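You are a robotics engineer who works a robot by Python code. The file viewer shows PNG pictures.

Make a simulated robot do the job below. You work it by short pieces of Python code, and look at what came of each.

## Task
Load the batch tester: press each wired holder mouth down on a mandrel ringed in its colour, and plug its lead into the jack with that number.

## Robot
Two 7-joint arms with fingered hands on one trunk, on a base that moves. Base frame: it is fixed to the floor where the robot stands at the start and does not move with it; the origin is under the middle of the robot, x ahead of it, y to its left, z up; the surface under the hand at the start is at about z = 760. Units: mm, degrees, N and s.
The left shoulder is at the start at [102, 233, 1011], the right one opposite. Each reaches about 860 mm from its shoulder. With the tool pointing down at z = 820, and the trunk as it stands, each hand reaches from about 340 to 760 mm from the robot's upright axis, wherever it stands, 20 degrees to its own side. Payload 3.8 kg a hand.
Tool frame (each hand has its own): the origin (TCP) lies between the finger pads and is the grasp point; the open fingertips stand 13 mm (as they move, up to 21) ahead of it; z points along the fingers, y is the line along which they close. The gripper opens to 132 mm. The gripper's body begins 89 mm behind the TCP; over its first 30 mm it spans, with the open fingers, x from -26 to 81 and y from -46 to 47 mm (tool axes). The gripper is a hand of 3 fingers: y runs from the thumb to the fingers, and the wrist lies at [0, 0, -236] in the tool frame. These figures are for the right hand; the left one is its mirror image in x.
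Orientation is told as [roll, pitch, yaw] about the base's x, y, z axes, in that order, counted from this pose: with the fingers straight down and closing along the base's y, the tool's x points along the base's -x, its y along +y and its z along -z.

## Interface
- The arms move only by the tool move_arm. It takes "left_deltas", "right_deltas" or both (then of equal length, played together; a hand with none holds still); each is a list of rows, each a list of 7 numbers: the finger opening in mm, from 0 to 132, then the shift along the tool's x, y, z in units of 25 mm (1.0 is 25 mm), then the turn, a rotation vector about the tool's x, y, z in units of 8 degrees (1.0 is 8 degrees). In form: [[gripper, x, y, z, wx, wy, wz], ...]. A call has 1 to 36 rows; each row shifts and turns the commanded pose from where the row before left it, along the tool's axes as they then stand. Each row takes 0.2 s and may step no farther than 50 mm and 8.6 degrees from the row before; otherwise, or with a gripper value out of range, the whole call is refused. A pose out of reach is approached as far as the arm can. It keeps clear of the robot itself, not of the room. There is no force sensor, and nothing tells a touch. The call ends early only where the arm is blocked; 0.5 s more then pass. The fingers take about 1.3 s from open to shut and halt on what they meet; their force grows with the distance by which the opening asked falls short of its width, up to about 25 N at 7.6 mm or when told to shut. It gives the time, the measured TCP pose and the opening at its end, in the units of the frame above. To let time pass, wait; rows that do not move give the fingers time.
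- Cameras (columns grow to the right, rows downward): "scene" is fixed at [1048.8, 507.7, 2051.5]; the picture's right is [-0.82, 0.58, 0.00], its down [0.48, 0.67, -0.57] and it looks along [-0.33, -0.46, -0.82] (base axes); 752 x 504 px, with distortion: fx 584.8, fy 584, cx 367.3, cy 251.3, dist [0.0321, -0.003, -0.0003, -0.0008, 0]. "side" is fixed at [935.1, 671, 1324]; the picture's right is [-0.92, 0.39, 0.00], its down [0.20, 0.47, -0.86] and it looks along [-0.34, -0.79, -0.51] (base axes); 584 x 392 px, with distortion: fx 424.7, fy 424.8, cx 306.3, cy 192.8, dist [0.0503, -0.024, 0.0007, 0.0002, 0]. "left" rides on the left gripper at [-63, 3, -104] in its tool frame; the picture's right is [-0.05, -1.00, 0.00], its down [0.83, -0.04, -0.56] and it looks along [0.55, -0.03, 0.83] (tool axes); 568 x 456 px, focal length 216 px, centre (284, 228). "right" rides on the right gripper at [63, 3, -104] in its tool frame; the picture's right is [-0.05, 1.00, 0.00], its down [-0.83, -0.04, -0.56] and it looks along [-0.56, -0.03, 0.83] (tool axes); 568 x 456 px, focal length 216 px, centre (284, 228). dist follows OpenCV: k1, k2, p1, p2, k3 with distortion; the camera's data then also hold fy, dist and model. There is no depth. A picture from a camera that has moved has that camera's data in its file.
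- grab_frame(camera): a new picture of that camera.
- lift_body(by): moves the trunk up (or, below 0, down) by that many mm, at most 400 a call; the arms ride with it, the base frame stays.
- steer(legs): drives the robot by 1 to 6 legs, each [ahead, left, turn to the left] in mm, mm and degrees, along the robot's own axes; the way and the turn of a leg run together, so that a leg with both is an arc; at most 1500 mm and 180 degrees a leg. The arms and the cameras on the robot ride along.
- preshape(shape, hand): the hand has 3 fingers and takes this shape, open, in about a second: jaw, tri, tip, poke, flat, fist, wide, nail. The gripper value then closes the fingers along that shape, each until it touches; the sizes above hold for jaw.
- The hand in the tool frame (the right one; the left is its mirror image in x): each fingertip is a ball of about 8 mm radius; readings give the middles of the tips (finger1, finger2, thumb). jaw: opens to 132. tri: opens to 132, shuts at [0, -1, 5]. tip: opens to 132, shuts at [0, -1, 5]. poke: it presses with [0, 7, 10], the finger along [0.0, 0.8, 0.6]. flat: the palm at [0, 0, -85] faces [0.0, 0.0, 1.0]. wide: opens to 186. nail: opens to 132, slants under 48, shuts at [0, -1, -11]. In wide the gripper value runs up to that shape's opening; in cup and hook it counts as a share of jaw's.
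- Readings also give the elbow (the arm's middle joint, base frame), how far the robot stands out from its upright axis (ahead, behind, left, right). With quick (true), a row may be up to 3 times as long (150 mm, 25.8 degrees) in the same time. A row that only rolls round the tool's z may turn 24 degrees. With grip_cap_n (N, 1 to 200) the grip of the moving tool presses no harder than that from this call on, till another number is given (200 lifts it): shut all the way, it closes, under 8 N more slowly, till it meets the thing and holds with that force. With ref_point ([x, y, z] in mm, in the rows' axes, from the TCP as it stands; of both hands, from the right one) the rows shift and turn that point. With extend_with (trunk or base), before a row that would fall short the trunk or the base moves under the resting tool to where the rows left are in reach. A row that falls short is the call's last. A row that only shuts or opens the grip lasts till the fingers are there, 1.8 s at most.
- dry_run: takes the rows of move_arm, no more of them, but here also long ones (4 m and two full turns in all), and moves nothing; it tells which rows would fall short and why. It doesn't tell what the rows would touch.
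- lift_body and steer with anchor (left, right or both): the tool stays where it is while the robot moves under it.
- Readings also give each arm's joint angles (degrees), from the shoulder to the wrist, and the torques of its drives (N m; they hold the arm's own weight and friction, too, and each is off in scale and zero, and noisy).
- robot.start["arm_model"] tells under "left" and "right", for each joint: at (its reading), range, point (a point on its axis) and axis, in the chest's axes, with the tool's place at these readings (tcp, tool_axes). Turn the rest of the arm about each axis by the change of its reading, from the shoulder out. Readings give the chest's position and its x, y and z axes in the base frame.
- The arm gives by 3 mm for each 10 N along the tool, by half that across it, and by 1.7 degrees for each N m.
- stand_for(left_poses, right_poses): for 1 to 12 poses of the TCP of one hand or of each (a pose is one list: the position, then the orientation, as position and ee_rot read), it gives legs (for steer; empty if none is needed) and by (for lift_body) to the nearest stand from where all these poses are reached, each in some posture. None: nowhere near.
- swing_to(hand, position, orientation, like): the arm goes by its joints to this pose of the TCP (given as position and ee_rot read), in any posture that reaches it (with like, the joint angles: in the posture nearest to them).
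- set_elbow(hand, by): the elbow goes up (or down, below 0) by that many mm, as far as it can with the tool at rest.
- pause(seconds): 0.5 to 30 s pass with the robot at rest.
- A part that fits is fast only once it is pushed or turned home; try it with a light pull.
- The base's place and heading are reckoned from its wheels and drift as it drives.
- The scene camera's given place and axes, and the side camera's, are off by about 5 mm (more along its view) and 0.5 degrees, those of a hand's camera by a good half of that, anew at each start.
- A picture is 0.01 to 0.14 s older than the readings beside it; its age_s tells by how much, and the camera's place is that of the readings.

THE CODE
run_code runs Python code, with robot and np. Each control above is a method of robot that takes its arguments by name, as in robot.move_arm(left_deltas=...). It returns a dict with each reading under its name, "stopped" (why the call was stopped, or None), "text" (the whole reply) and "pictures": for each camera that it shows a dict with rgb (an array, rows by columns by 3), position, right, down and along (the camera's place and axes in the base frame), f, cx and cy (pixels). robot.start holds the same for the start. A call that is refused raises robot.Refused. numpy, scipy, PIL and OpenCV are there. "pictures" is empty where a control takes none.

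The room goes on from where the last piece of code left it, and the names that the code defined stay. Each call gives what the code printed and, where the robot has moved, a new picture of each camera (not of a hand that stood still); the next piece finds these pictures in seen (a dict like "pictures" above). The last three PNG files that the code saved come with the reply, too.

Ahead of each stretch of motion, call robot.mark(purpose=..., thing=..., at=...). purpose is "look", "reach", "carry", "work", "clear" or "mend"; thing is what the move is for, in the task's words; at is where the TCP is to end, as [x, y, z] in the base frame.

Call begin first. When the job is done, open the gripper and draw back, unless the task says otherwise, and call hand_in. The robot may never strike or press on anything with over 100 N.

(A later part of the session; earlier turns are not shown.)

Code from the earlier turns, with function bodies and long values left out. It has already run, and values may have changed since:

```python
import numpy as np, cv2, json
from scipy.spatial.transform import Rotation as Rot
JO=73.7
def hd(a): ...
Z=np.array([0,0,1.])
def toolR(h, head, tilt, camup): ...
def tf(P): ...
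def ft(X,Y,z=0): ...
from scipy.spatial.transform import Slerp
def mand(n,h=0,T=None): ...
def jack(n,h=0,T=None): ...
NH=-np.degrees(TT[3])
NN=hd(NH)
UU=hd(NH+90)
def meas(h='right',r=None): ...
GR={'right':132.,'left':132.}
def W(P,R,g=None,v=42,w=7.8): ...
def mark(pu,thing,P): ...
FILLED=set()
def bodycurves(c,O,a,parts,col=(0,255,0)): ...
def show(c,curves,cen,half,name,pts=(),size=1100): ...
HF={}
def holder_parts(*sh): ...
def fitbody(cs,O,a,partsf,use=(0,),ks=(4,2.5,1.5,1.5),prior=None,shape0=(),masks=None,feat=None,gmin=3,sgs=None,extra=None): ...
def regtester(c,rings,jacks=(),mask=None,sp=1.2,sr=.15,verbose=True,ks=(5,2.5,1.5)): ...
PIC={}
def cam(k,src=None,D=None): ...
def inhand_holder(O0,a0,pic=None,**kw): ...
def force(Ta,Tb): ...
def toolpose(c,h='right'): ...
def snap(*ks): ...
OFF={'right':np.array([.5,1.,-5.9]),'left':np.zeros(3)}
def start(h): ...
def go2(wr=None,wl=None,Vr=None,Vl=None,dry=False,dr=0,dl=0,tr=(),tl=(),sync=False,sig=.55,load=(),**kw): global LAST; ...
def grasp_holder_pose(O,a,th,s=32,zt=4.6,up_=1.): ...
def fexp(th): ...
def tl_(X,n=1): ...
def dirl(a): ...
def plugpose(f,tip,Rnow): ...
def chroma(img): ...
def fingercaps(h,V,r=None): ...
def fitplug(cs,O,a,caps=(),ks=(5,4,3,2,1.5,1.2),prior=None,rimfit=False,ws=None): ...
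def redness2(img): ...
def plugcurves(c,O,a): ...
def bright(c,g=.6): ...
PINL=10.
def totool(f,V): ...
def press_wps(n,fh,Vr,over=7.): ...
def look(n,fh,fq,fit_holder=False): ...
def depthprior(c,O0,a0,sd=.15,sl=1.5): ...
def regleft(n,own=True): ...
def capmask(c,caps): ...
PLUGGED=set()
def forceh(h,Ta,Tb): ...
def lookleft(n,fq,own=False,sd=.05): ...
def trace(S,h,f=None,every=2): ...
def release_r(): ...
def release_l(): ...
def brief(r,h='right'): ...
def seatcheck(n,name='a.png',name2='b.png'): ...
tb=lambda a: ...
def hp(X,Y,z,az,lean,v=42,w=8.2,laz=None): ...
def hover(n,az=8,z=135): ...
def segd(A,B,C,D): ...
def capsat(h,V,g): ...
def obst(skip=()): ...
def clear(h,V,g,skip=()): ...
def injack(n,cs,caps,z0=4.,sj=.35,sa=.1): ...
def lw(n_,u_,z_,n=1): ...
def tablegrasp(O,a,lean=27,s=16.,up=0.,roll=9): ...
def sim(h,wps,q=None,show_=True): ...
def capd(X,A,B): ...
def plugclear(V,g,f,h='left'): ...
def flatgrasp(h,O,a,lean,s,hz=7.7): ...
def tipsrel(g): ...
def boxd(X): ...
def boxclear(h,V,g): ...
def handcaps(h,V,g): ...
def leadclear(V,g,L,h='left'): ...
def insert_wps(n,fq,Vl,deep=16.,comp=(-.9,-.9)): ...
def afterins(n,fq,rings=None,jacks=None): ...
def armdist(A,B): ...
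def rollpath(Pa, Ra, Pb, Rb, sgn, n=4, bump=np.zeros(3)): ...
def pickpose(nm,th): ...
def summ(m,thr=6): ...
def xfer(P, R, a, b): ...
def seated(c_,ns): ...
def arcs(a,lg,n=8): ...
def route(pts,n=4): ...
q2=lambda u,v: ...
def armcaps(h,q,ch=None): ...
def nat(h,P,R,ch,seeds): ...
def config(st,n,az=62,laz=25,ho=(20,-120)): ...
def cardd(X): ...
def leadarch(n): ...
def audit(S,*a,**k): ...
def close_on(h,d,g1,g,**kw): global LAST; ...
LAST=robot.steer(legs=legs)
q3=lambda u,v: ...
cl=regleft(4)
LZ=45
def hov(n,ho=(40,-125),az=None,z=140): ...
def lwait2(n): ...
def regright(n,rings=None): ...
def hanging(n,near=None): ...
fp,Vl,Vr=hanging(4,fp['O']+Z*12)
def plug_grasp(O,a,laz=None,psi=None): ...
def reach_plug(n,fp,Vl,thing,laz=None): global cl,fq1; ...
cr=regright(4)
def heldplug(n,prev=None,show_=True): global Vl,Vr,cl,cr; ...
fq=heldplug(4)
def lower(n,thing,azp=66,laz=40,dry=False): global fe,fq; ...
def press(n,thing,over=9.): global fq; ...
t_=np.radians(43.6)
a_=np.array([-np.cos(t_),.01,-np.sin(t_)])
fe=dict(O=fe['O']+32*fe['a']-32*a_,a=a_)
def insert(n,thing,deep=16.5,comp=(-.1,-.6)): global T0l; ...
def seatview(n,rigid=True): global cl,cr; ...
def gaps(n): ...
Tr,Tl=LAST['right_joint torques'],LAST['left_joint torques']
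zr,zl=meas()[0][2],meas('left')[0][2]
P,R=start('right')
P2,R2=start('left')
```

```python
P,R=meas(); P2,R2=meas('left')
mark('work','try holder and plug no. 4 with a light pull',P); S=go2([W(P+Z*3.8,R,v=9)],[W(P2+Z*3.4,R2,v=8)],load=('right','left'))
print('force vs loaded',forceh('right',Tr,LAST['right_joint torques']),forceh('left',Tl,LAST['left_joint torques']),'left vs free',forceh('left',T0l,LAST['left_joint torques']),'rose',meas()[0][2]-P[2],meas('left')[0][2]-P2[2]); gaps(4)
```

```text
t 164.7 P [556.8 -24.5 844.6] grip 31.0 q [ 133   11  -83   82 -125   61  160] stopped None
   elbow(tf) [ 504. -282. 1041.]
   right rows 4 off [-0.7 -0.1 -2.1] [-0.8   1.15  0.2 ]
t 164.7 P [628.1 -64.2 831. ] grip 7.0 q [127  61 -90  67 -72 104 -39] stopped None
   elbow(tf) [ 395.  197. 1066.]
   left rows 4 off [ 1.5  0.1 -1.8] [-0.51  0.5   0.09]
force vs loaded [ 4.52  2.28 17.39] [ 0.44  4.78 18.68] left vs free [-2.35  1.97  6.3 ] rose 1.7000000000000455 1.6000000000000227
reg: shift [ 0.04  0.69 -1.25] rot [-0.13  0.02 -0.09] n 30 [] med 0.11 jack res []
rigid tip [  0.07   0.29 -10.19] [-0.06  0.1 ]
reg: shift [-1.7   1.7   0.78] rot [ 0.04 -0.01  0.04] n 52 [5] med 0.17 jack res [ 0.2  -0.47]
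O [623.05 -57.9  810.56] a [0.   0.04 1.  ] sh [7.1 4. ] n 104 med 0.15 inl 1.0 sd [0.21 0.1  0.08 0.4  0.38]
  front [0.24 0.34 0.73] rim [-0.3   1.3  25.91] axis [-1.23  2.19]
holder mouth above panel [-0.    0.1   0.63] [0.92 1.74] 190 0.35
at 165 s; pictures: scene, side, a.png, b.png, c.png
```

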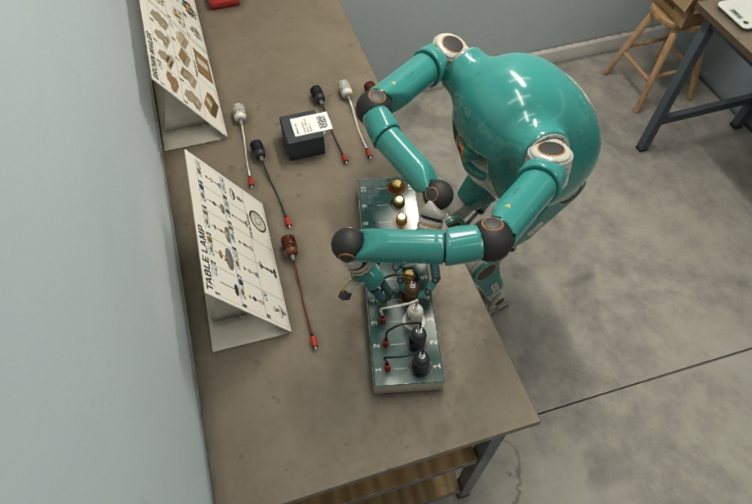

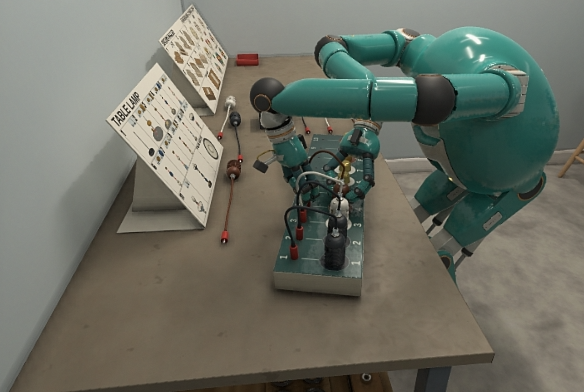

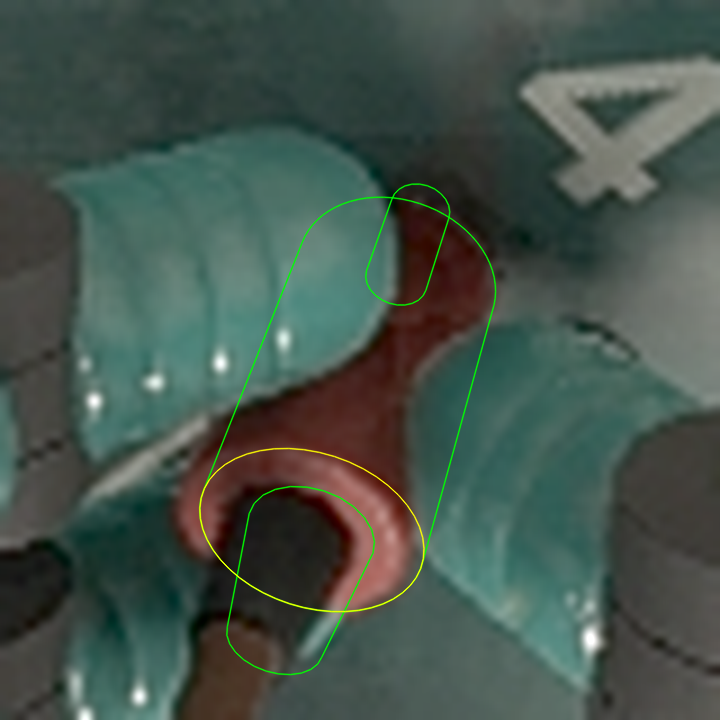

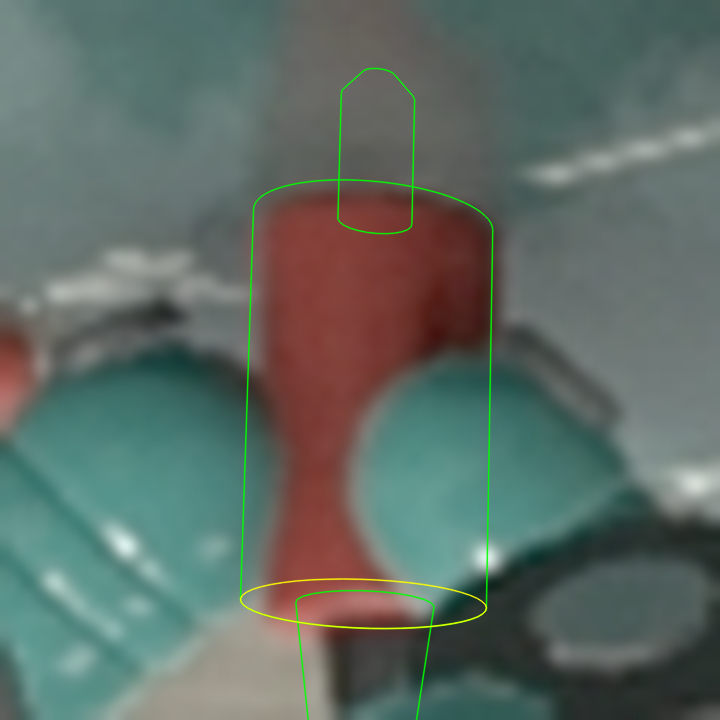

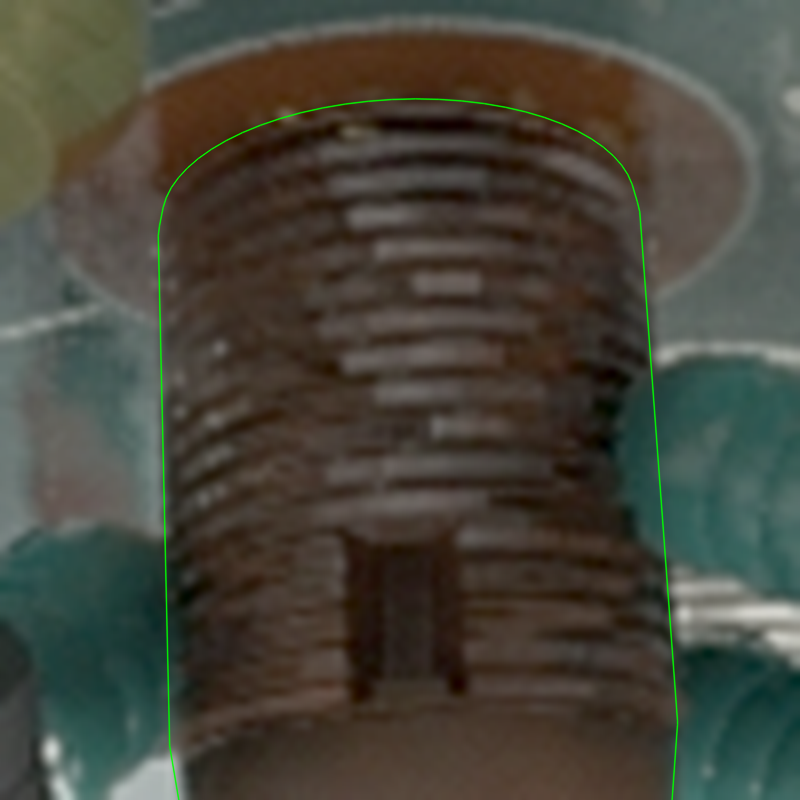

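```python
def rel_r(dz=0.):
    P,R=meas(); P=P+Z*dz; return [W(P,R,20,v=8),W(P+Z*.3,R,46,v=10),W(P-R[:,2]*48+Z*16,R,48,v=26)]
def rel_l(dz=0.,laz=40):
    P,R=meas('left'); P=P+Z*dz; return [W(P,R,0,v=6),W(P+Z*.4,R,27,v=10),W(P+hd(NH+laz-20)*34+Z*26,R,31,v=20)]
Pg,Rg,head=grasp_holder_pose(HF['K3']['O'],HF['K3']['a'],42); print(tf(Pg),head+17.6)
P,R=meas(); Rh=Slerp([0,1],Rot.from_matrix([R,Rg]))
wr=rel_r(-.5)+[W(ft(570,-60,950),Rh(.3).as_matrix(),50,v=44,w=8.2),W(ft(735,-370,900),Rh(.85).as_matrix(),50,v=46,w=8.2),W(Pg+Z*46-hd(head)*10,Rg,50,v=40,w=8.2),W(Pg,Rg,50,v=15)]
wl=rel_l(-.5)+[lwait2(5)]
S=go2(wr,wl,dry=True); qs=audit(S,every=3,skip=(4,)); print([clear('right',s[:2],s[2],(4,) if i<5 else ())[0][0][0] for i,s in enumerate(S['right'][:12])],[leadclear(s[:2],s[2],leadarch(4))[0] for s in S['left'][:12]])
```

```text
[ 802.09 -482.56  783.42] -86.14555728172604
25 rows ['every row is in reach']
0 arms 15  | r [538 145 846] q[ 132   11  -82   82 -125   61  160] card 287 lead 44 e 0 | l [617 128 832] q[127  61 -91  67 -72 103 -39] card 183 lead 10 e 0
3 arms 50  | r [526 128 874] q[ 132   14  -77   88 -125   67  160] card 298 lead 57 e 0 | l [637 131 845] q[129  57 -93  58 -71 105 -44] card 173 lead 3 e 0
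6 arms 58  | r [542  35 920] q[ 135   27  -71   96 -106   77  144] card 302 lead 136 e 0 | l [646  88 881] q[133  56 -91  57 -65 105 -40] card 186 lead 40 e 0
9 arms 91  | r [583 -83 945] q[137  39 -68  94 -87  90 120] card 279 lead 242 e 0 | l [642  64 895] q[134  58 -91  61 -61 102 -36] card 197 lead 61 e 0
12 arms 174  | r [ 645 -201  927] q[136  47 -75  86 -81 102  95] card 215 lead 339 e 0 | l [642  64 895] q[135  58 -92  61 -60 102 -36] card 197 lead 61 e 0
15 arms 235  | r [ 708 -319  908] q[137  51 -87  77 -85 110  69] card 152 lead 419 e 0 | l [642  64 895] q[135  58 -93  61 -59 102 -36] card 197 lead 61 e 0
18 arms 283  | r [ 766 -419  867] q[134  52 -99  67 -93 108  48] card 119 lead 456 e 0 | l [642  64 895] q[136  58 -94  61 -59 101 -36] card 197 lead 61 e 0
21 arms 320  | r [ 802 -476  814] q[ 129   50 -106   58  -98  102   39] card 101 lead 487 e 0 | l [642  64 895] q[136  58 -95  61 -58 101 -37] card 197 lead 61 e 0
24 arms 325  | r [ 802 -483  783] q[ 126   49 -107   58  -99   99   40] card 91 lead 490 e 0 | l [642  64 895] q[136  58 -96  61 -58 101 -37] card 197 lead 61 e 0
{'right card': 91, 'right leads': 45, 'right -err': 0, 'left card': 170, 'left leads': 4, 'left -err': 0, 'arms': 15}
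[np.float64(19.8), np.float64(20.0), np.float64(27.3), np.float64(38.3), np.float64(51.3), np.float64(46.5), np.float64(64.9), np.float64(80.6), np.float64(93.5), np.float64(107.1), np.float64(119.0), np.float64(134.9)] [-1.9, -1.1, 2.0, 1.8, 4.2, -6.8, -2.7, 11.3, 14.1, 14.1, 14.1, 14.1]
at 165 s; pictures: scene, side
```

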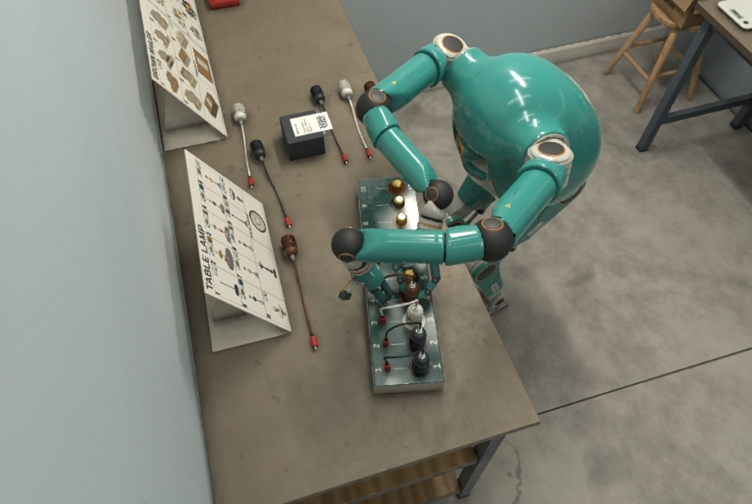

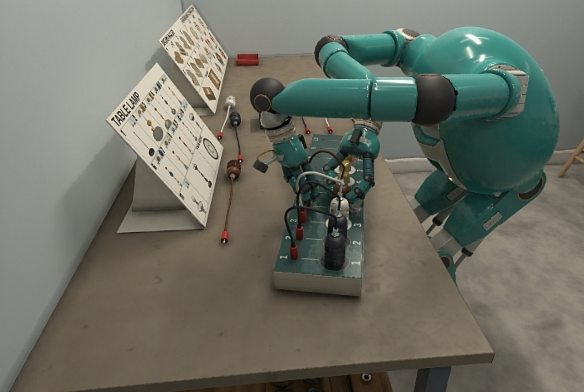

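```python
import inspect
print(FILLED,PLUGGED,GR,OFF)
Pg,Rg,head=grasp_holder_pose(HF['K3']['O'],HF['K3']['a'],42)
print(tf(Pg),head, tl_(meas('left')[0],4))
Rw=toolR('left',NH+180+LZ,15,False)
for ex in [(4,60,140,0),(4,62,135,15),(4,70,150,10)]:
    wl=rel_l(-.5)+[W(mand(ex[0],ex[1])+NN*ex[2]+UU*ex[3],Rw,32,v=24,w=6),lwait2(5)]
    S=go2(None,wl,dry=True); audit(S,every=0,skip=())
    print([leadclear(s[:2],s[2],leadarch(4))[0] for s in S['left']])
```

```text
{1, 2, 3, 4} {1, 2, 3, 4} {'right': 20, 'left': 0} {'right': array([0.7 , 0.11, 2.1 ]), 'left': array([-1.5 , -0.12,  1.8 ])}
[ 802.09 -482.56  783.42] -103.74555728172605 [81.74 -2.56 21.17]
10 rows ['every row is in reach']
{'left card': 163, 'left leads': -36, 'left -err': 0, 'arms': 13}
[-1.9, -1.0, 3.1, 3.4, 11.5, 14.8, 8.6, 2.9, 11.0, 14.1]
11 rows ['every row is in reach']
{'left card': 166, 'left leads': -36, 'left -err': 0, 'arms': 13}
[-1.9, -1.1, 2.1, 2.2, 10.7, 18.5, 19.4, 3.8, 0.6, 11.1, 14.1]
11 rows ['every row is in reach']
{'left card': 160, 'left leads': -36, 'left -err': 0, 'arms': 13}
[-1.9, -1.1, 2.0, 1.9, 10.8, 20.8, 24.2, 11.3, 6.2, 12.3, 14.1]
at 165 s; pictures: scene, side
```

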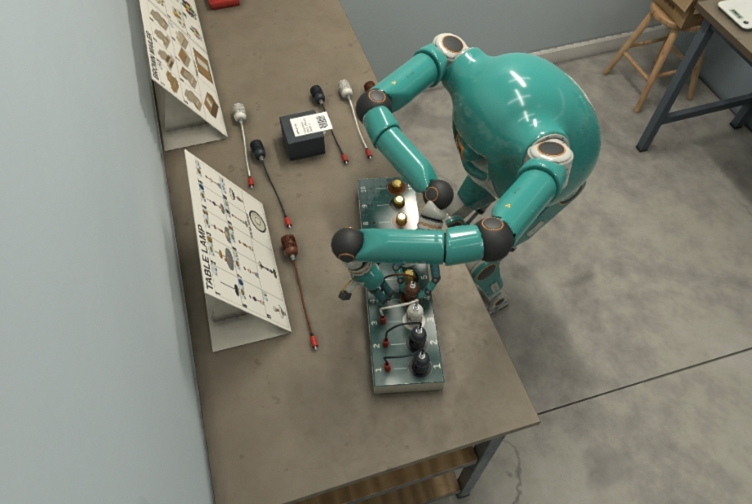

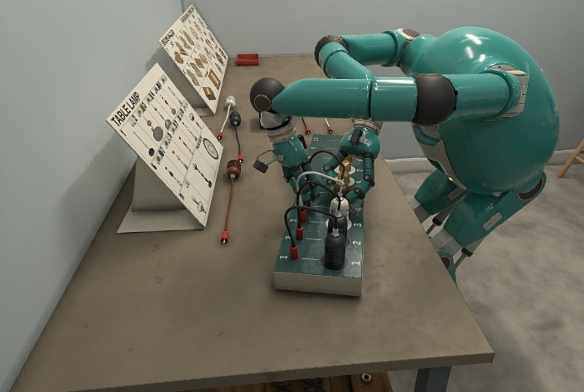

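```python
Rh=lambda k:Slerp([0,1],Rot.from_matrix(np.stack([meas()[1],Rg])))(k).as_matrix()
wr=rel_r(-.5)+[W(ft(570,-60,950),Rh(.3),50,v=38,w=7.5),W(ft(735,-370,900),Rh(.85),50,v=42,w=7.5),W(Pg+Z*46-hd(head)*10,Rg,50,v=34),W(Pg,Rg,50,v=15)]
wl=rel_l(-.5)+[W(mand(4,68)+NN*146+UU*4,Rw,32,v=24,w=6),W(mand(5,82)+NN*135,Rw,32,v=22,w=6),lwait2(5)]
S=go2(wr,wl,dry=True); audit(S,every=2)
print([leadclear(s[:2],s[2],leadarch(4))[0] for s in S['left']])
print([leadclear(s[:2],s[2],leadarch(4),'right')[0] for s in S['right']])
print([clear('right',s[:2],s[2],(4,))[0][0][:2] for s in S['right'][:10]])
```

```text
27 rows ['every row is in reach']
0 arms 15  | r [538 145 846] q[ 132   11  -82   82 -125   61  160] card 287 lead -13 e 0 | l [617 128 832] q[127  61 -91  67 -72 103 -39] card 183 lead -35 e 0
2 arms 29  | r [534 139 855] q[ 132   12  -80   84 -126   64  160] card 284 lead -6 e 0 | l [625 130 836] q[128  60 -92  64 -71 104 -41] card 178 lead -29 e 0
4 arms 46  | r [522 110 893] q[ 133   17  -75   91 -122   70  158] card 308 lead 26 e 0 | l [657 130 860] q[130  53 -93  48 -70 107 -49] card 165 lead -2 e 0
6 arms 67  | r [539  46 916] q[ 134   26  -71   96 -108   76  146] card 303 lead 67 e 0 | l [677 112 879] q[131  50 -91  38 -65 107 -51] card 162 lead 17 e 0
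8 arms 81  | r [559 -23 938] q[136  34 -68  96 -95  84 132] card 296 lead 131 e 0 | l [661  73 889] q[133  54 -91  52 -62 104 -41] card 178 lead 15 e 0
10 arms 97  | r [588 -93 944] q[136  40 -68  93 -86  92 118] card 274 lead 190 e 0 | l [642  64 895] q[134  58 -91  61 -60 102 -36] card 197 lead 14 e 0
12 arms 145  | r [ 626 -165  933] q[136  45 -72  89 -82  99 103] card 234 lead 250 e 0 | l [642  64 895] q[135  58 -92  61 -60 102 -36] card 197 lead 14 e 0
14 arms 203  | r [ 664 -237  921] q[136  49 -78  84 -81 105  87] card 195 lead 313 e 0 | l [642  64 895] q[135  58 -93  61 -59 102 -36] card 197 lead 14 e 0
16 arms 232  | r [ 703 -309  910] q[137  51 -86  78 -84 110  71] card 156 lead 366 e 0 | l [642  64 895] q[135  58 -93  61 -59 102 -36] card 197 lead 14 e 0
18 arms 261  | r [ 740 -376  894] q[136  52 -94  72 -89 111  57] card 134 lead 390 e 0 | l [642  64 895] q[136  58 -94  61 -59 101 -36] card 197 lead 14 e 0
20 arms 287  | r [ 771 -426  861] q[ 134   52 -101   66  -94  107   47] card 118 lead 410 e 0 | l [642  64 895] q[136  58 -94  61 -58 101 -36] card 197 lead 14 e 0
22 arms 315  | r [ 799 -469  829] q[ 130   50 -106   59  -98  103   39] card 106 lead 433 e 0 | l [642  64 895] q[136  58 -95  61 -58 101 -37] card 197 lead 14 e 0
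24 arms 322  | r [ 802 -479  799] q[ 128   50 -107   58  -98  100   40] card 97 lead 438 e 0 | l [642  64 895] q[136  58 -96  61 -58 101 -37] card 197 lead 14 e 0
26 arms 325  | r [ 802 -483  783] q[ 126   49 -108   58  -98   98   40] card 91 lead 439 e 0 | l [642  64 895] q[137  58 -96  61 -57 101 -37] card 197 lead 14 e 0
{'right card': 91, 'right leads': -14, 'right -err': 0, 'left card': 162, 'left leads': -36, 'left -err': 0, 'arms': 15}
[-1.9, -1.0, 3.1, 3.3, 12.6, 18.8, 17.5, 11.3, 15.7, 17.9, 14.1, 14.1, 14.1, 14.1, 14.1, 14.1, 14.1, 14.1, 14.1, 14.1, 14.1, 14.1, 14.1, 14.1, 14.1, 14.1, 14.1]
[20.3, 25.3, 25.8, 21.3, 26.1, 40.5, 68.0, 99.1, 131.2, 163.5, 195.8, 227.2, 259.9, 293.9, 325.2, 348.8, 370.1, 384.9, 396.1, 405.5, 416.4, 429.0, 439.5, 442.9, 444.3, 445.6, 446.0]
[(np.float64(19.8), 'H3'), (np.float64(20.1), 'H3'), (np.float64(27.4), 'H3'), (np.float64(38.4), 'M5'), (np.float64(51.0), 'M5'), (np.float64(54.6), 'M5'), (np.float64(64.2), 'M6'), (np.float64(72.2), 'M6'), (np.float64(86.4), 'M7'), (np.float64(99.7), 'M7')]
at 165 s; pictures: scene, side
```

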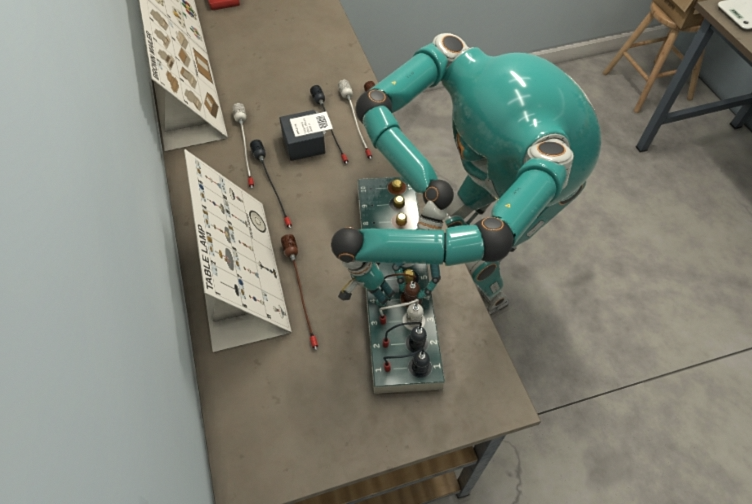

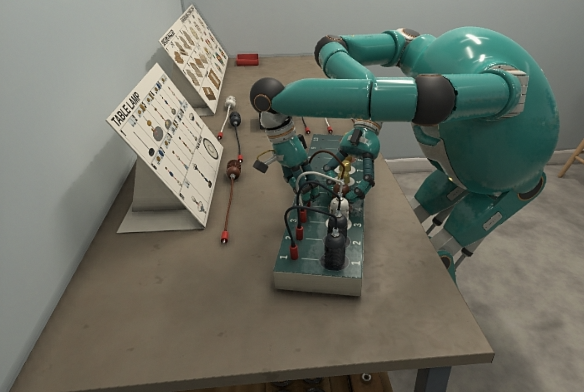

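```python
mark('reach','black wired holder',Pg)
S=go2(wr,wl)
snap(); f=inhand_holder(fexp(42)['O'],fexp(42)['a'],pic=PIC['right'],sa=.03)
```

```text
t 170.6 P [ 617.6 -703.3  782.2] grip 50.1 q [ 128   48 -114   57  -94   96   41] stopped None
   elbow(tf) [ 556. -487. 1050.]
   right rows 27 off [-1.1 -0.8 -1.2] [-0.25 -0.17 -0.13]
t 170.6 P [ 632.5 -133.1  894.2] grip 31.6 q [130  57 -83  60 -65 106 -35] stopped None
   elbow(tf) [ 411.  177. 1084.]
   left rows 27 off [ 0.7  0.1 -0.6] [ 0.39  0.41 -0.04]
O [21.55 -2.44 25.37] a [-0.75  0.   -0.67] sh [] n 253 med 0.21 inl 0.81 sd [0.17 0.05 0.22 0.28 0.41]
theta 41.7 G [-2.33 -2.34  4.08]
at 171 s; pictures: scene, right, left, side, a.png
```

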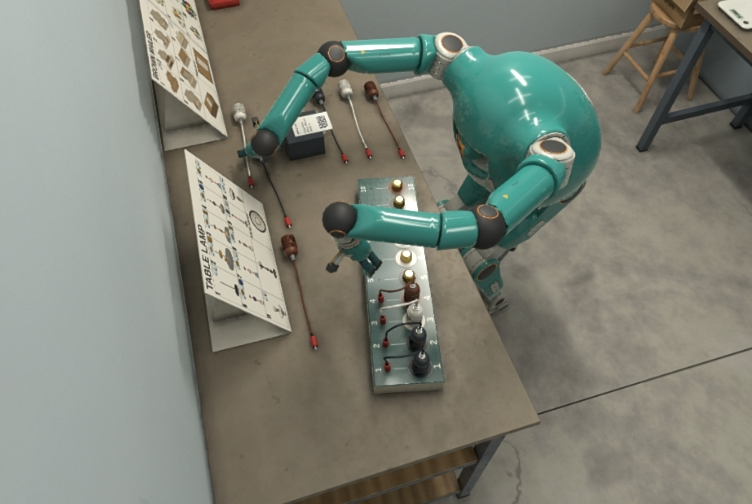

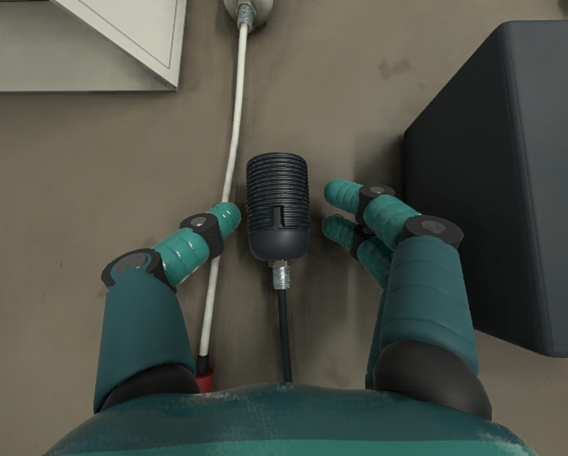

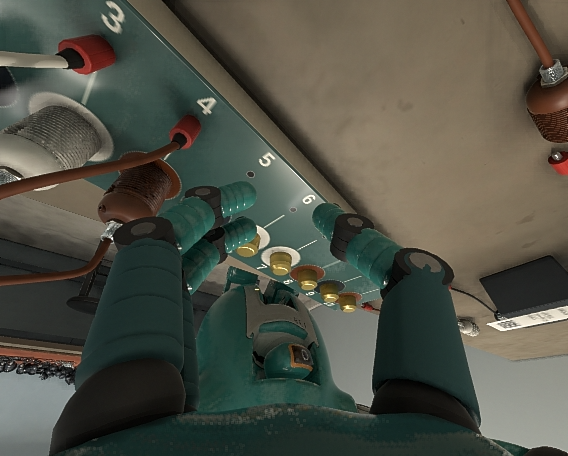

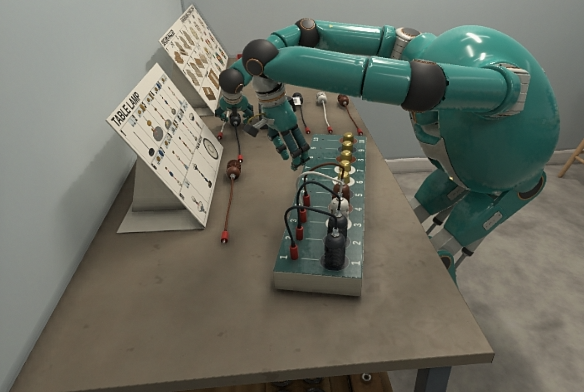

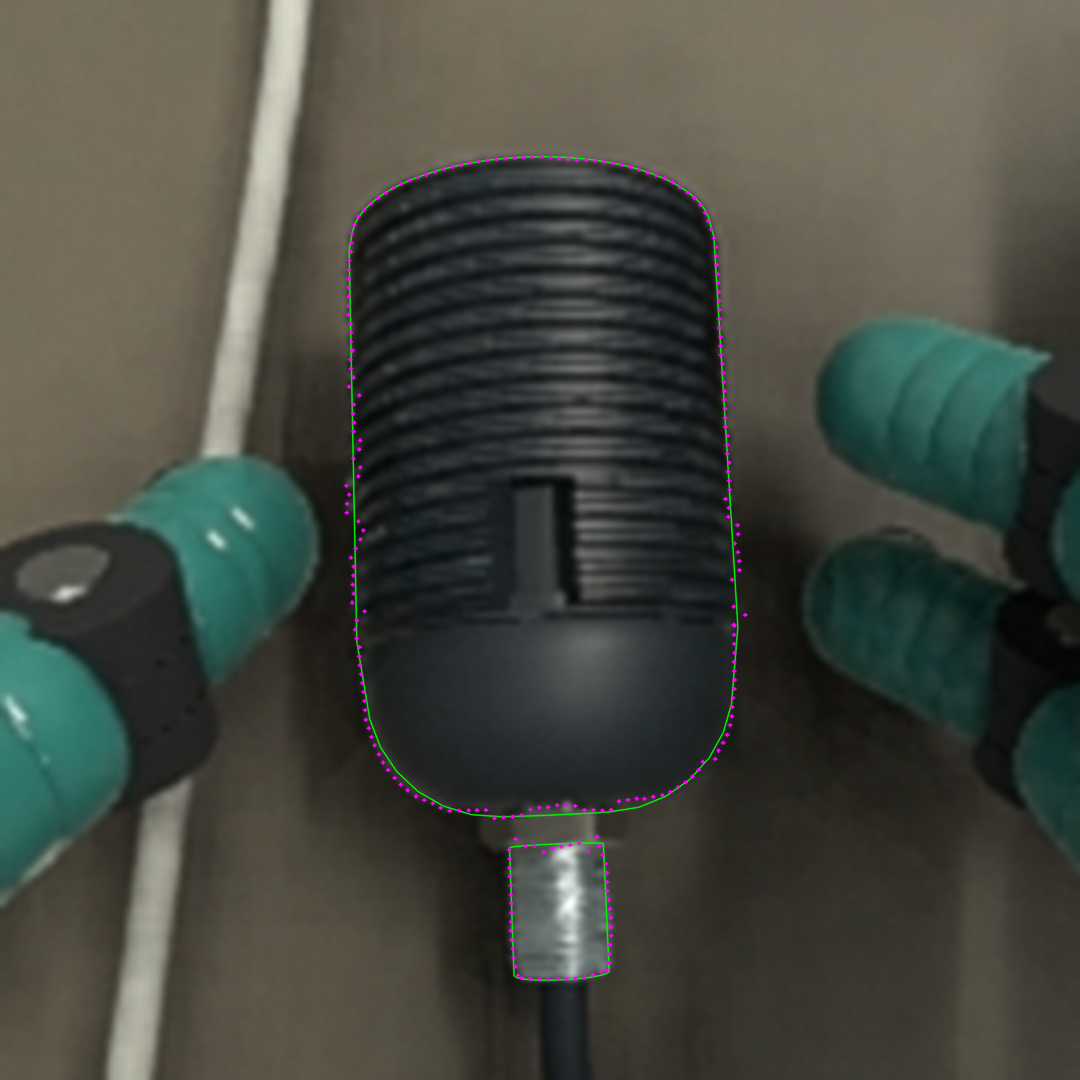

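```python
G=f['O']+32*f['a']; d=G-np.array([-.3,.5,4.7]); print(d)
close_on('right',d,44,20,grip_cap_n=13)
snap(); f=inhand_holder(fexp(42)['O'],fexp(42)['a'],pic=PIC['right'],sa=.03)
```

```text
[-2.03 -2.84 -0.62]
t 171.8 P [ 621.3 -702.   782.8] grip 33.2 q [ 128   47 -114   56  -94   95   40] stopped None
   elbow(tf) [ 556. -476. 1049.]
   [[10.8, 23.2, 5.2], [-11.7, 23.8, 5.4], [0.5, -24.2, 2.7]]
O [23.15  0.33 25.42] a [-0.75  0.01 -0.67] sh [] n 257 med 0.35 inl 0.77 sd [0.18 0.06 0.24 0.31 0.44]
theta 41.8 G [-0.72  0.53  4.1 ]
at 172 s; pictures: scene, right, side, a.png
```

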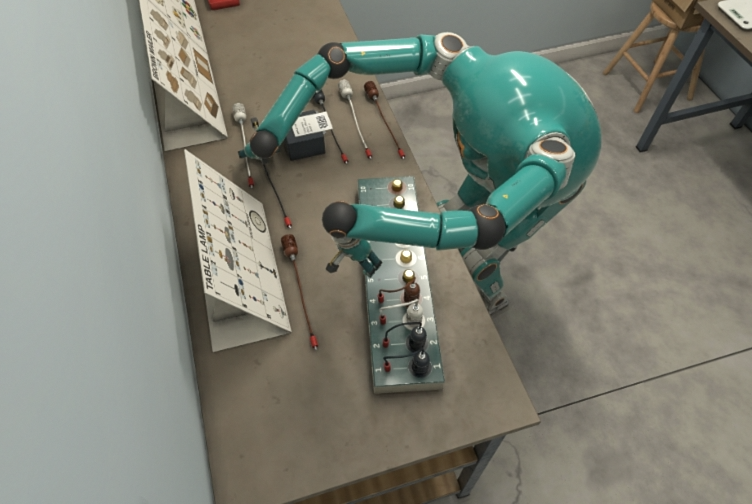

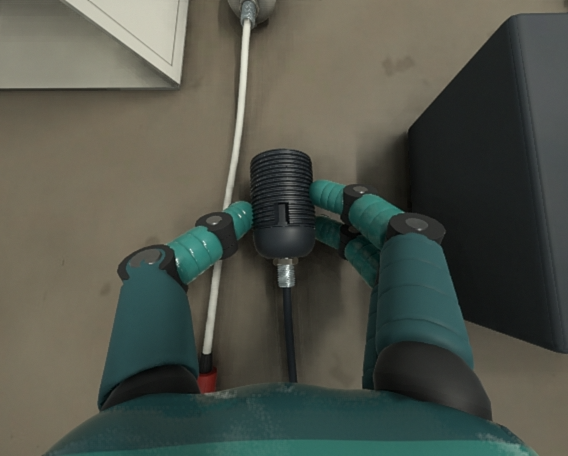

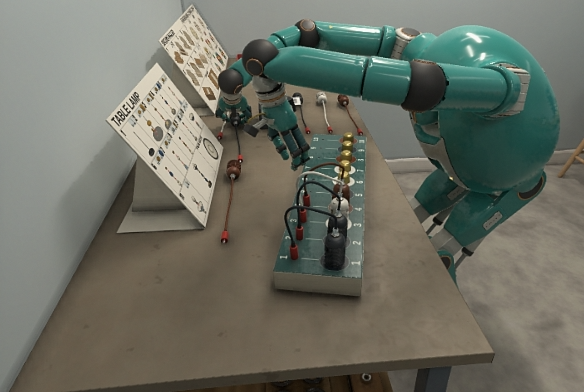

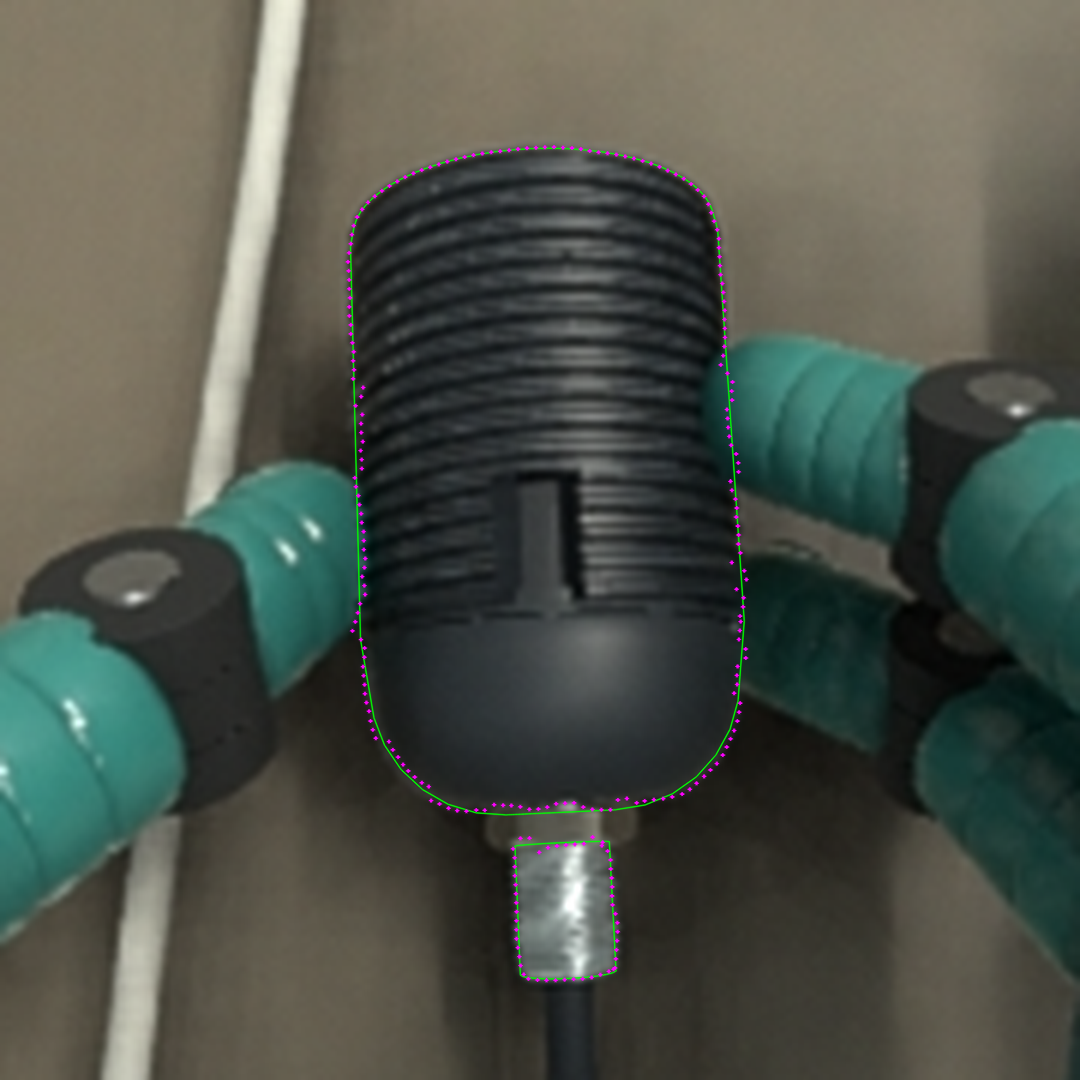

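```python
import linecache,re
ks=[k for k in linecache.cache if str(k).startswith('code')]
ks.sort(key=lambda k:int(re.sub(r'\D','',k) or 0))
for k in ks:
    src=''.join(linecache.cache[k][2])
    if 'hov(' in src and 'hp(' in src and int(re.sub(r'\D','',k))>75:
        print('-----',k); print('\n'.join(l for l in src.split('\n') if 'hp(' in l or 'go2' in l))
```

```text
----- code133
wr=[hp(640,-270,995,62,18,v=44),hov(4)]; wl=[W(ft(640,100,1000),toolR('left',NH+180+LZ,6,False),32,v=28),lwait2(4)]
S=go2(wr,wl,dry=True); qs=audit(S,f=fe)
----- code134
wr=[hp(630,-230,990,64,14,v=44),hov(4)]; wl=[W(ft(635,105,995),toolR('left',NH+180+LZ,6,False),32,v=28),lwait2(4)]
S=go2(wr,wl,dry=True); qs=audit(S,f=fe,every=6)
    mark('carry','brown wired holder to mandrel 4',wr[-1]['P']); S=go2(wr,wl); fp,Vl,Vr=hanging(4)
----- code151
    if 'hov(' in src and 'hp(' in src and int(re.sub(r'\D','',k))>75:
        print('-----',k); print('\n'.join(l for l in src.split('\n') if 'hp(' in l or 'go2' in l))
at 172 s; pictures: none, as the robot has not moved
```

```python
fe=dict(O=f['O'],a=f['a']); P,R=meas()
wr=[W(P+Z*26,R,v=18),hp(790,-480,900,92,72,v=42),hp(745,-390,985,82,38,v=44),hp(650,-215,992,64,8,v=42),hov(5)]
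S=go2(wr,dry=True,sig=1.3); qs=audit(S,f=fe,every=2)
```

```text
24 rows ['every row is in reach']
0 arms 324  | r [ 806 -515  782] q[ 128   47 -113   55  -94   96   39] card 89 lead 439 e 0
2 arms 328  | r [ 805 -512  805] q[ 130   49 -112   57  -93   97   39] card 102 lead 444 e 0
4 arms 348  | r [ 796 -494  858] q[ 136   53 -108   58  -88  100   36] card 130 lead 471 e 0
6 arms 353  | r [ 780 -462  912] q[ 141   58 -102   57  -79  103   36] card 152 lead 516 e 0
8 arms 353  | r [ 759 -420  953] q[144  63 -95  60 -69 102  43] card 174 lead 503 e 0
10 arms 349  | r [ 730 -364  979] q[145  69 -90  71 -62  94  57] card 196 lead 466 e 0
12 arms 289  | r [ 690 -291  987] q[145  75 -85  90 -61  77  77] card 229 lead 399 e 0
14 arms 231  | r [ 650 -219  987] q[146  76 -84 106 -68  62  99] card 266 lead 331 e 0
16 arms 184  | r [ 616 -163  979] q[147  72 -84 114 -79  54 118] card 293 lead 276 e 0
18 arms 147  | r [ 584 -113  967] q[148  65 -85 118 -91  53 136] card 316 lead 228 e 0
20 arms 122  | r [554 -67 956] q[ 148   56  -84  120 -101   55  152] card 337 lead 188 e 0
22 arms 113  | r [539 -43 951] q[ 147   51  -82  120 -106   58  158] card 348 lead 169 e 0
23 arms 112  | r [536 -40 950] q[ 146   50  -81  120 -107   59  159] card 350 lead 166 e 0
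{'right card': 90, 'right leads': 166, 'right -err': 0, 'arms': 112}
at 172 s; pictures: scene, side
```

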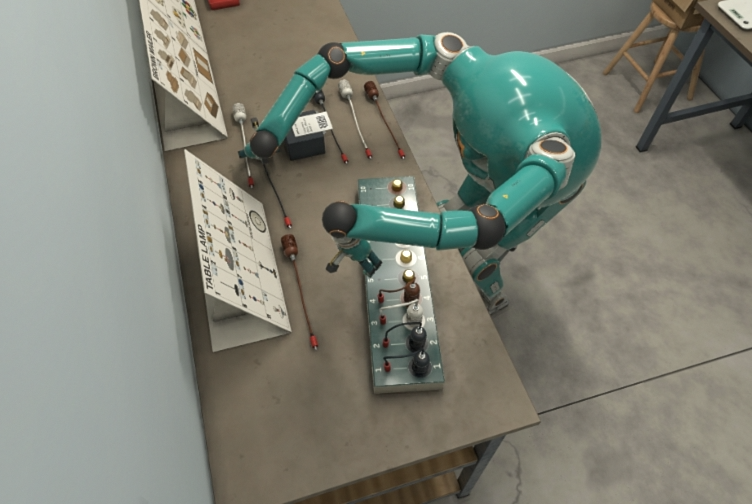

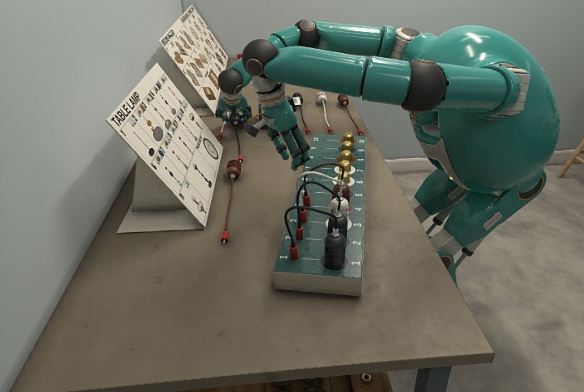

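```python
mark('carry','black wired holder to mandrel 5',wr[-1]['P']); S=go2(wr,sig=1.3); print(LAST['right_fingertips'])
snap(); f=inhand_holder(fe['O'],fe['a'],pic=PIC['right'],name='d.png'); fe=dict(O=f['O'],a=f['a'])
fp,Vl,Vr=hanging(5,near=mand(5,42)+NN*66-UU*45)
```

```text
t 177.1 P [ 498.7 -203.8  984.9] grip 32.8 q [ 147   51  -82  120 -107   58  159] stopped None
   elbow(tf) [ 519. -482. 1165.]
   right rows 24 off [ 1.7 -1.   0.9] [0.33 0.19 0.31]
[[10.8, 23.2, 5.2], [-11.7, 23.8, 5.4], [0.5, -24.2, 2.7]]
O [23.16 -0.35 26.  ] a [-0.76  0.01 -0.65] sh [] n 255 med 0.35 inl 0.82 sd [0.19 0.07 0.27 0.33 0.45]
theta 40.8 G [-1.08  0.03  5.11]
reg: shift [-0.42  1.19 -1.19] rot [0.14 0.   0.1 ] n 61 [5, 6, 5, 5, 5] med 0.1 jack res [-0.03 -0.05 -0.05 -0.17 -0.03 -0.05 -0.03 -0.05 -0.03 -0.05]
reg: shift [-0.13  1.25 -0.08] rot [-0.01  0.   -0.09] n 54 [6] med 0.07 jack res [ 0.13 -0.08]
blob [ 64.02 -37.06  45.54] [0.3 9.  5.8 0.3]
O [ 560.07 -136.41  839.7 ] a [-0.12 -0.1   0.99] sh [7.1 4. ] n 166 med 0.37 inl 0.72 sd [0.41 0.17 0.27 0.91 0.73]
front [ 59.89 -39.29  29.87] radial 89.0 az 76.0 drop -111.0 axis [-2.88 -8.03]
at 181 s; pictures: scene, right, side, a.png, b.png, c.png
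```

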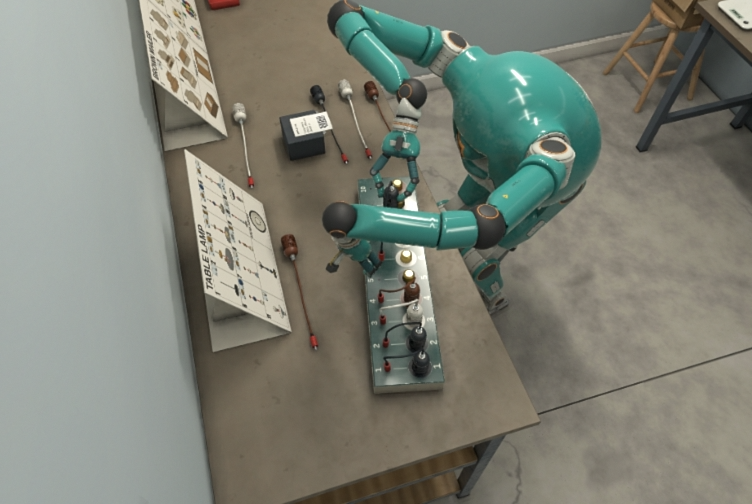

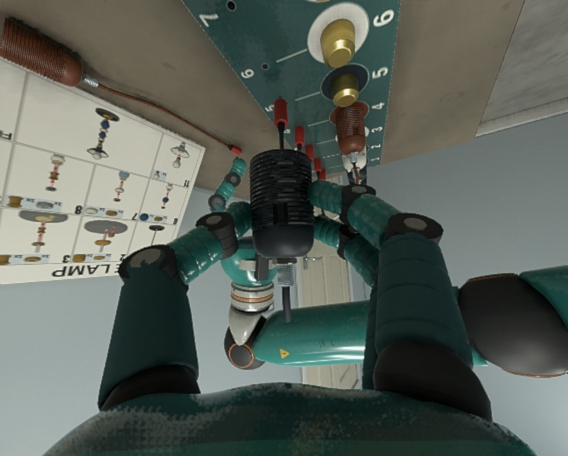

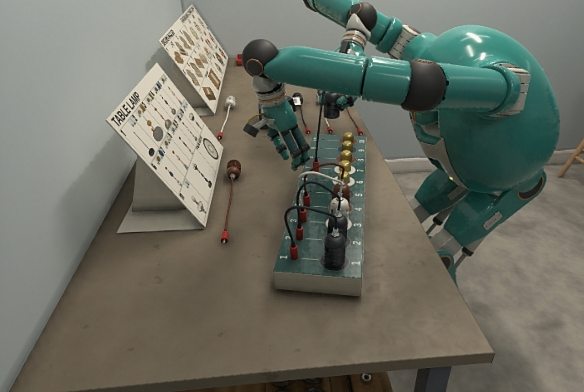

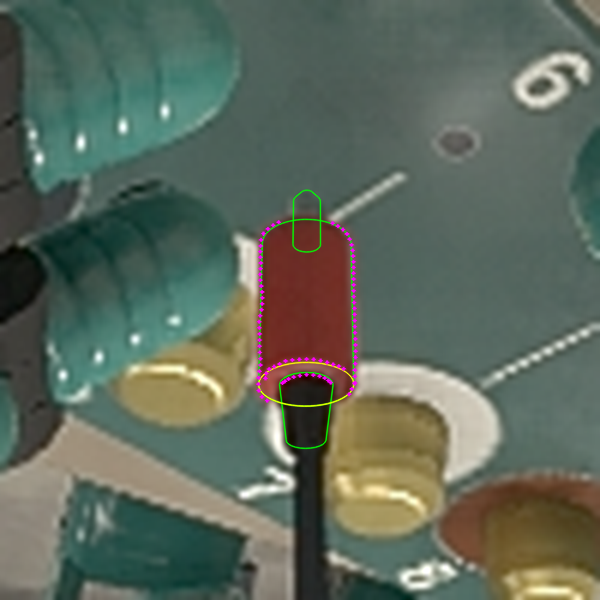

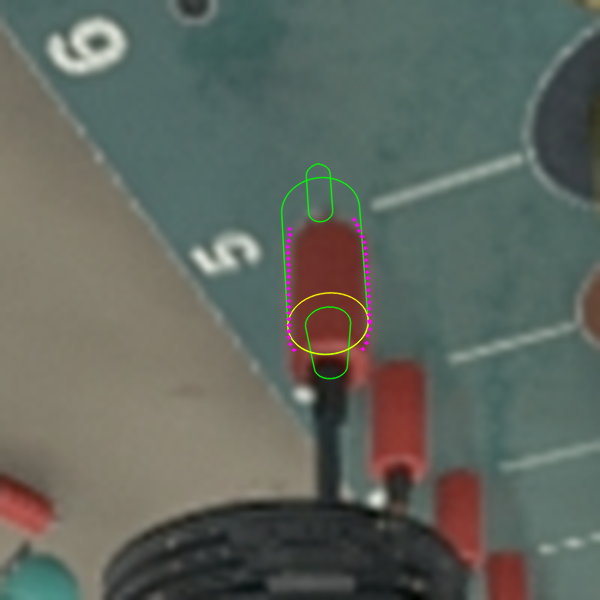

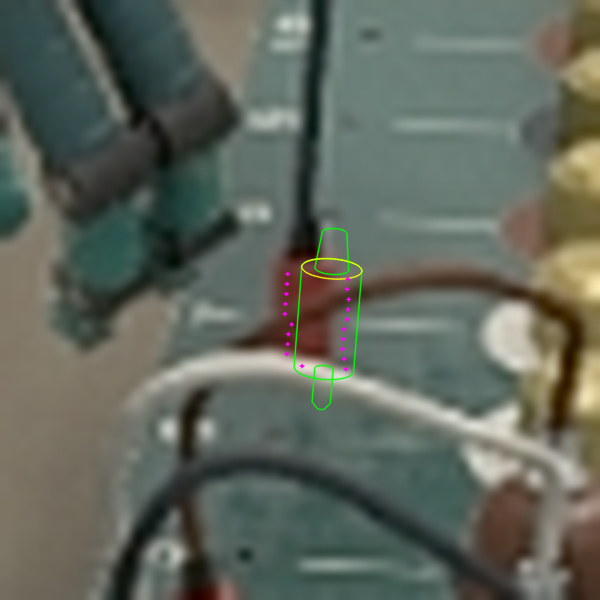

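```python
fp,Vl,Vr=hanging(5,near=mand(5,42)+NN*66-UU*45)
```

```text
reg: shift [-0.43  1.14 -1.2 ] rot [0.14 0.01 0.1 ] n 60 [5, 6, 5, 5, 5] med 0.085 jack res [-0.03 -0.05 -0.07 -0.19 -0.03 -0.05 -0.03 -0.05 -0.03 -0.05]
reg: shift [-0.13  1.28 -0.1 ] rot [-0.01  0.   -0.09] n 54 [6] med 0.07 jack res [ 0.14 -0.09]
blob [ 66.85 -40.47  40.86] [2.4 0.2 3.8 0.2]
O [ 564.92 -141.78  841.55] a [-0.06 -0.06  1.  ] sh [7.1 4. ] n 182 med 0.2 inl 0.99 sd [0.22 0.13 0.15 0.7  0.48]
front [ 66.8  -41.45  31.73] radial 88.0 az 71.0 drop -109.0 axis [-1.21 -5.  ]
at 181 s; pictures: a.png, b.png, c.png
```

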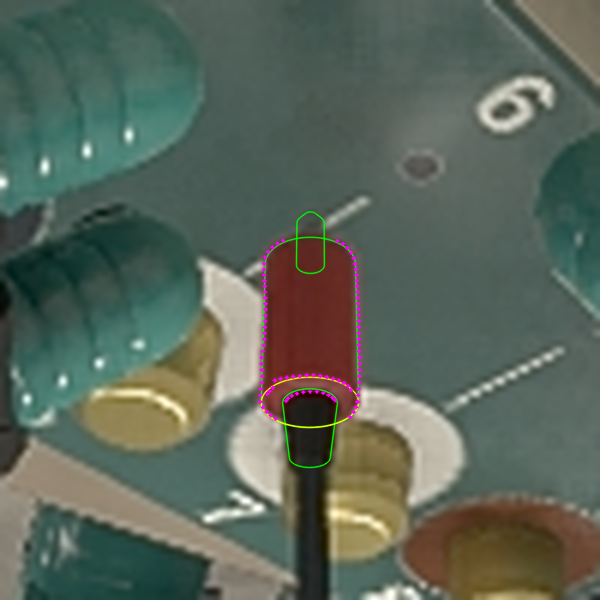

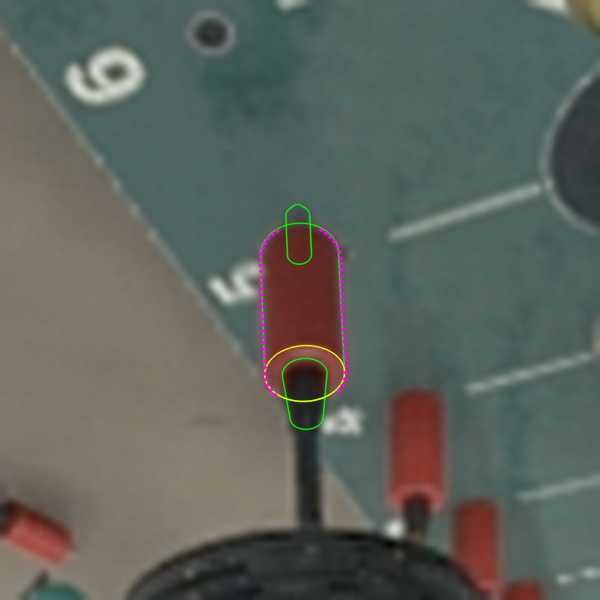

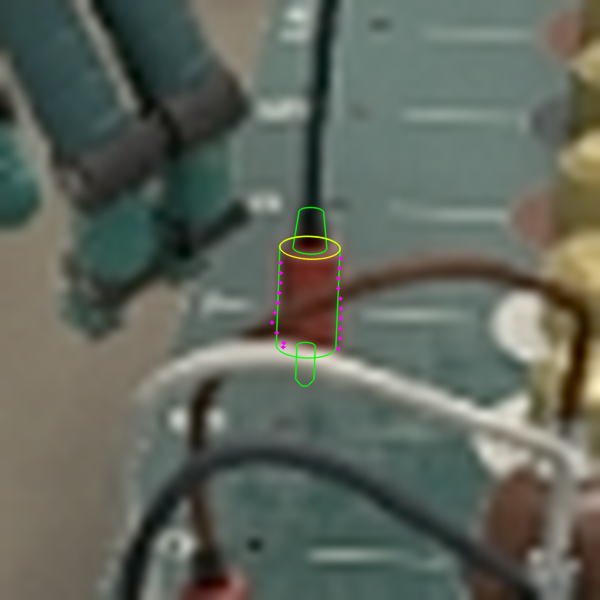

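```python
reach_plug(5,fp,Vl,'plug of the black holder\'s lead')
```

```text
6 rows ['every row is in reach']
0 arms 111  | l [638  62 891] q[130  57 -84  59 -64 106 -35] card 196 lead 11 e 0
4 arms 80  | l [588  35 864] q[128  60 -87  71 -56 104 -27] card 211 lead 30 e 0
5 arms 78  | l [586  34 863] q[128  60 -88  72 -56 103 -27] card 212 lead 31 e 0
{'left card': 197, 'left leads': 11, 'left -err': 0, 'arms': 79}
([(np.float64(43.4), 'M6', 0), (np.float64(46.9), 'M5', 4)], 'panel', np.float64(36.6))
t 182.3 P [ 569.2 -144.5  862.7] grip 30.2 q [125  60 -82  72 -58 105 -26] stopped None
   elbow(tf) [ 398.  196. 1066.]
   left rows 6 off [ 0.8  0.3 -0.3] [-0.26 -0.16  0.05]
reg: shift [-0.18  1.64 -0.35] rot [ 0.04 -0.02  0.01] n 64 [5, 6, 7, 5, 5, 5] med 0.065 jack res [ 0.01  0.01 -0.15 -0.25 -0.01 -0.09  0.01  0.01  0.01  0.01  0.01  0.01]
reg: shift [-0.21  1.15 -0.09] rot [-0.01 -0.   -0.08] n 52 [6] med 0.065 jack res [ 0.14 -0.08]
O [ 565.52 -144.69  840.48] a [-0.09 -0.06  0.99] sh [7.1 4. ] n 203 med 0.22 inl 0.93 sd [0.13 0.07 0.11 0.4  0.31]
G [ 0.78 -1.99  6.37] [ 0.5   0.01 -0.86]
   tip s 13.3 out -12.5 lat 25.2 dist 28.1
   tip s 25.1 out 9.4 lat 24.5 dist 26.3
   tip s 19.6 out -1.7 lat -22.0 dist 22.1
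at 182 s; pictures: scene, left, side, a.png, b.png
```

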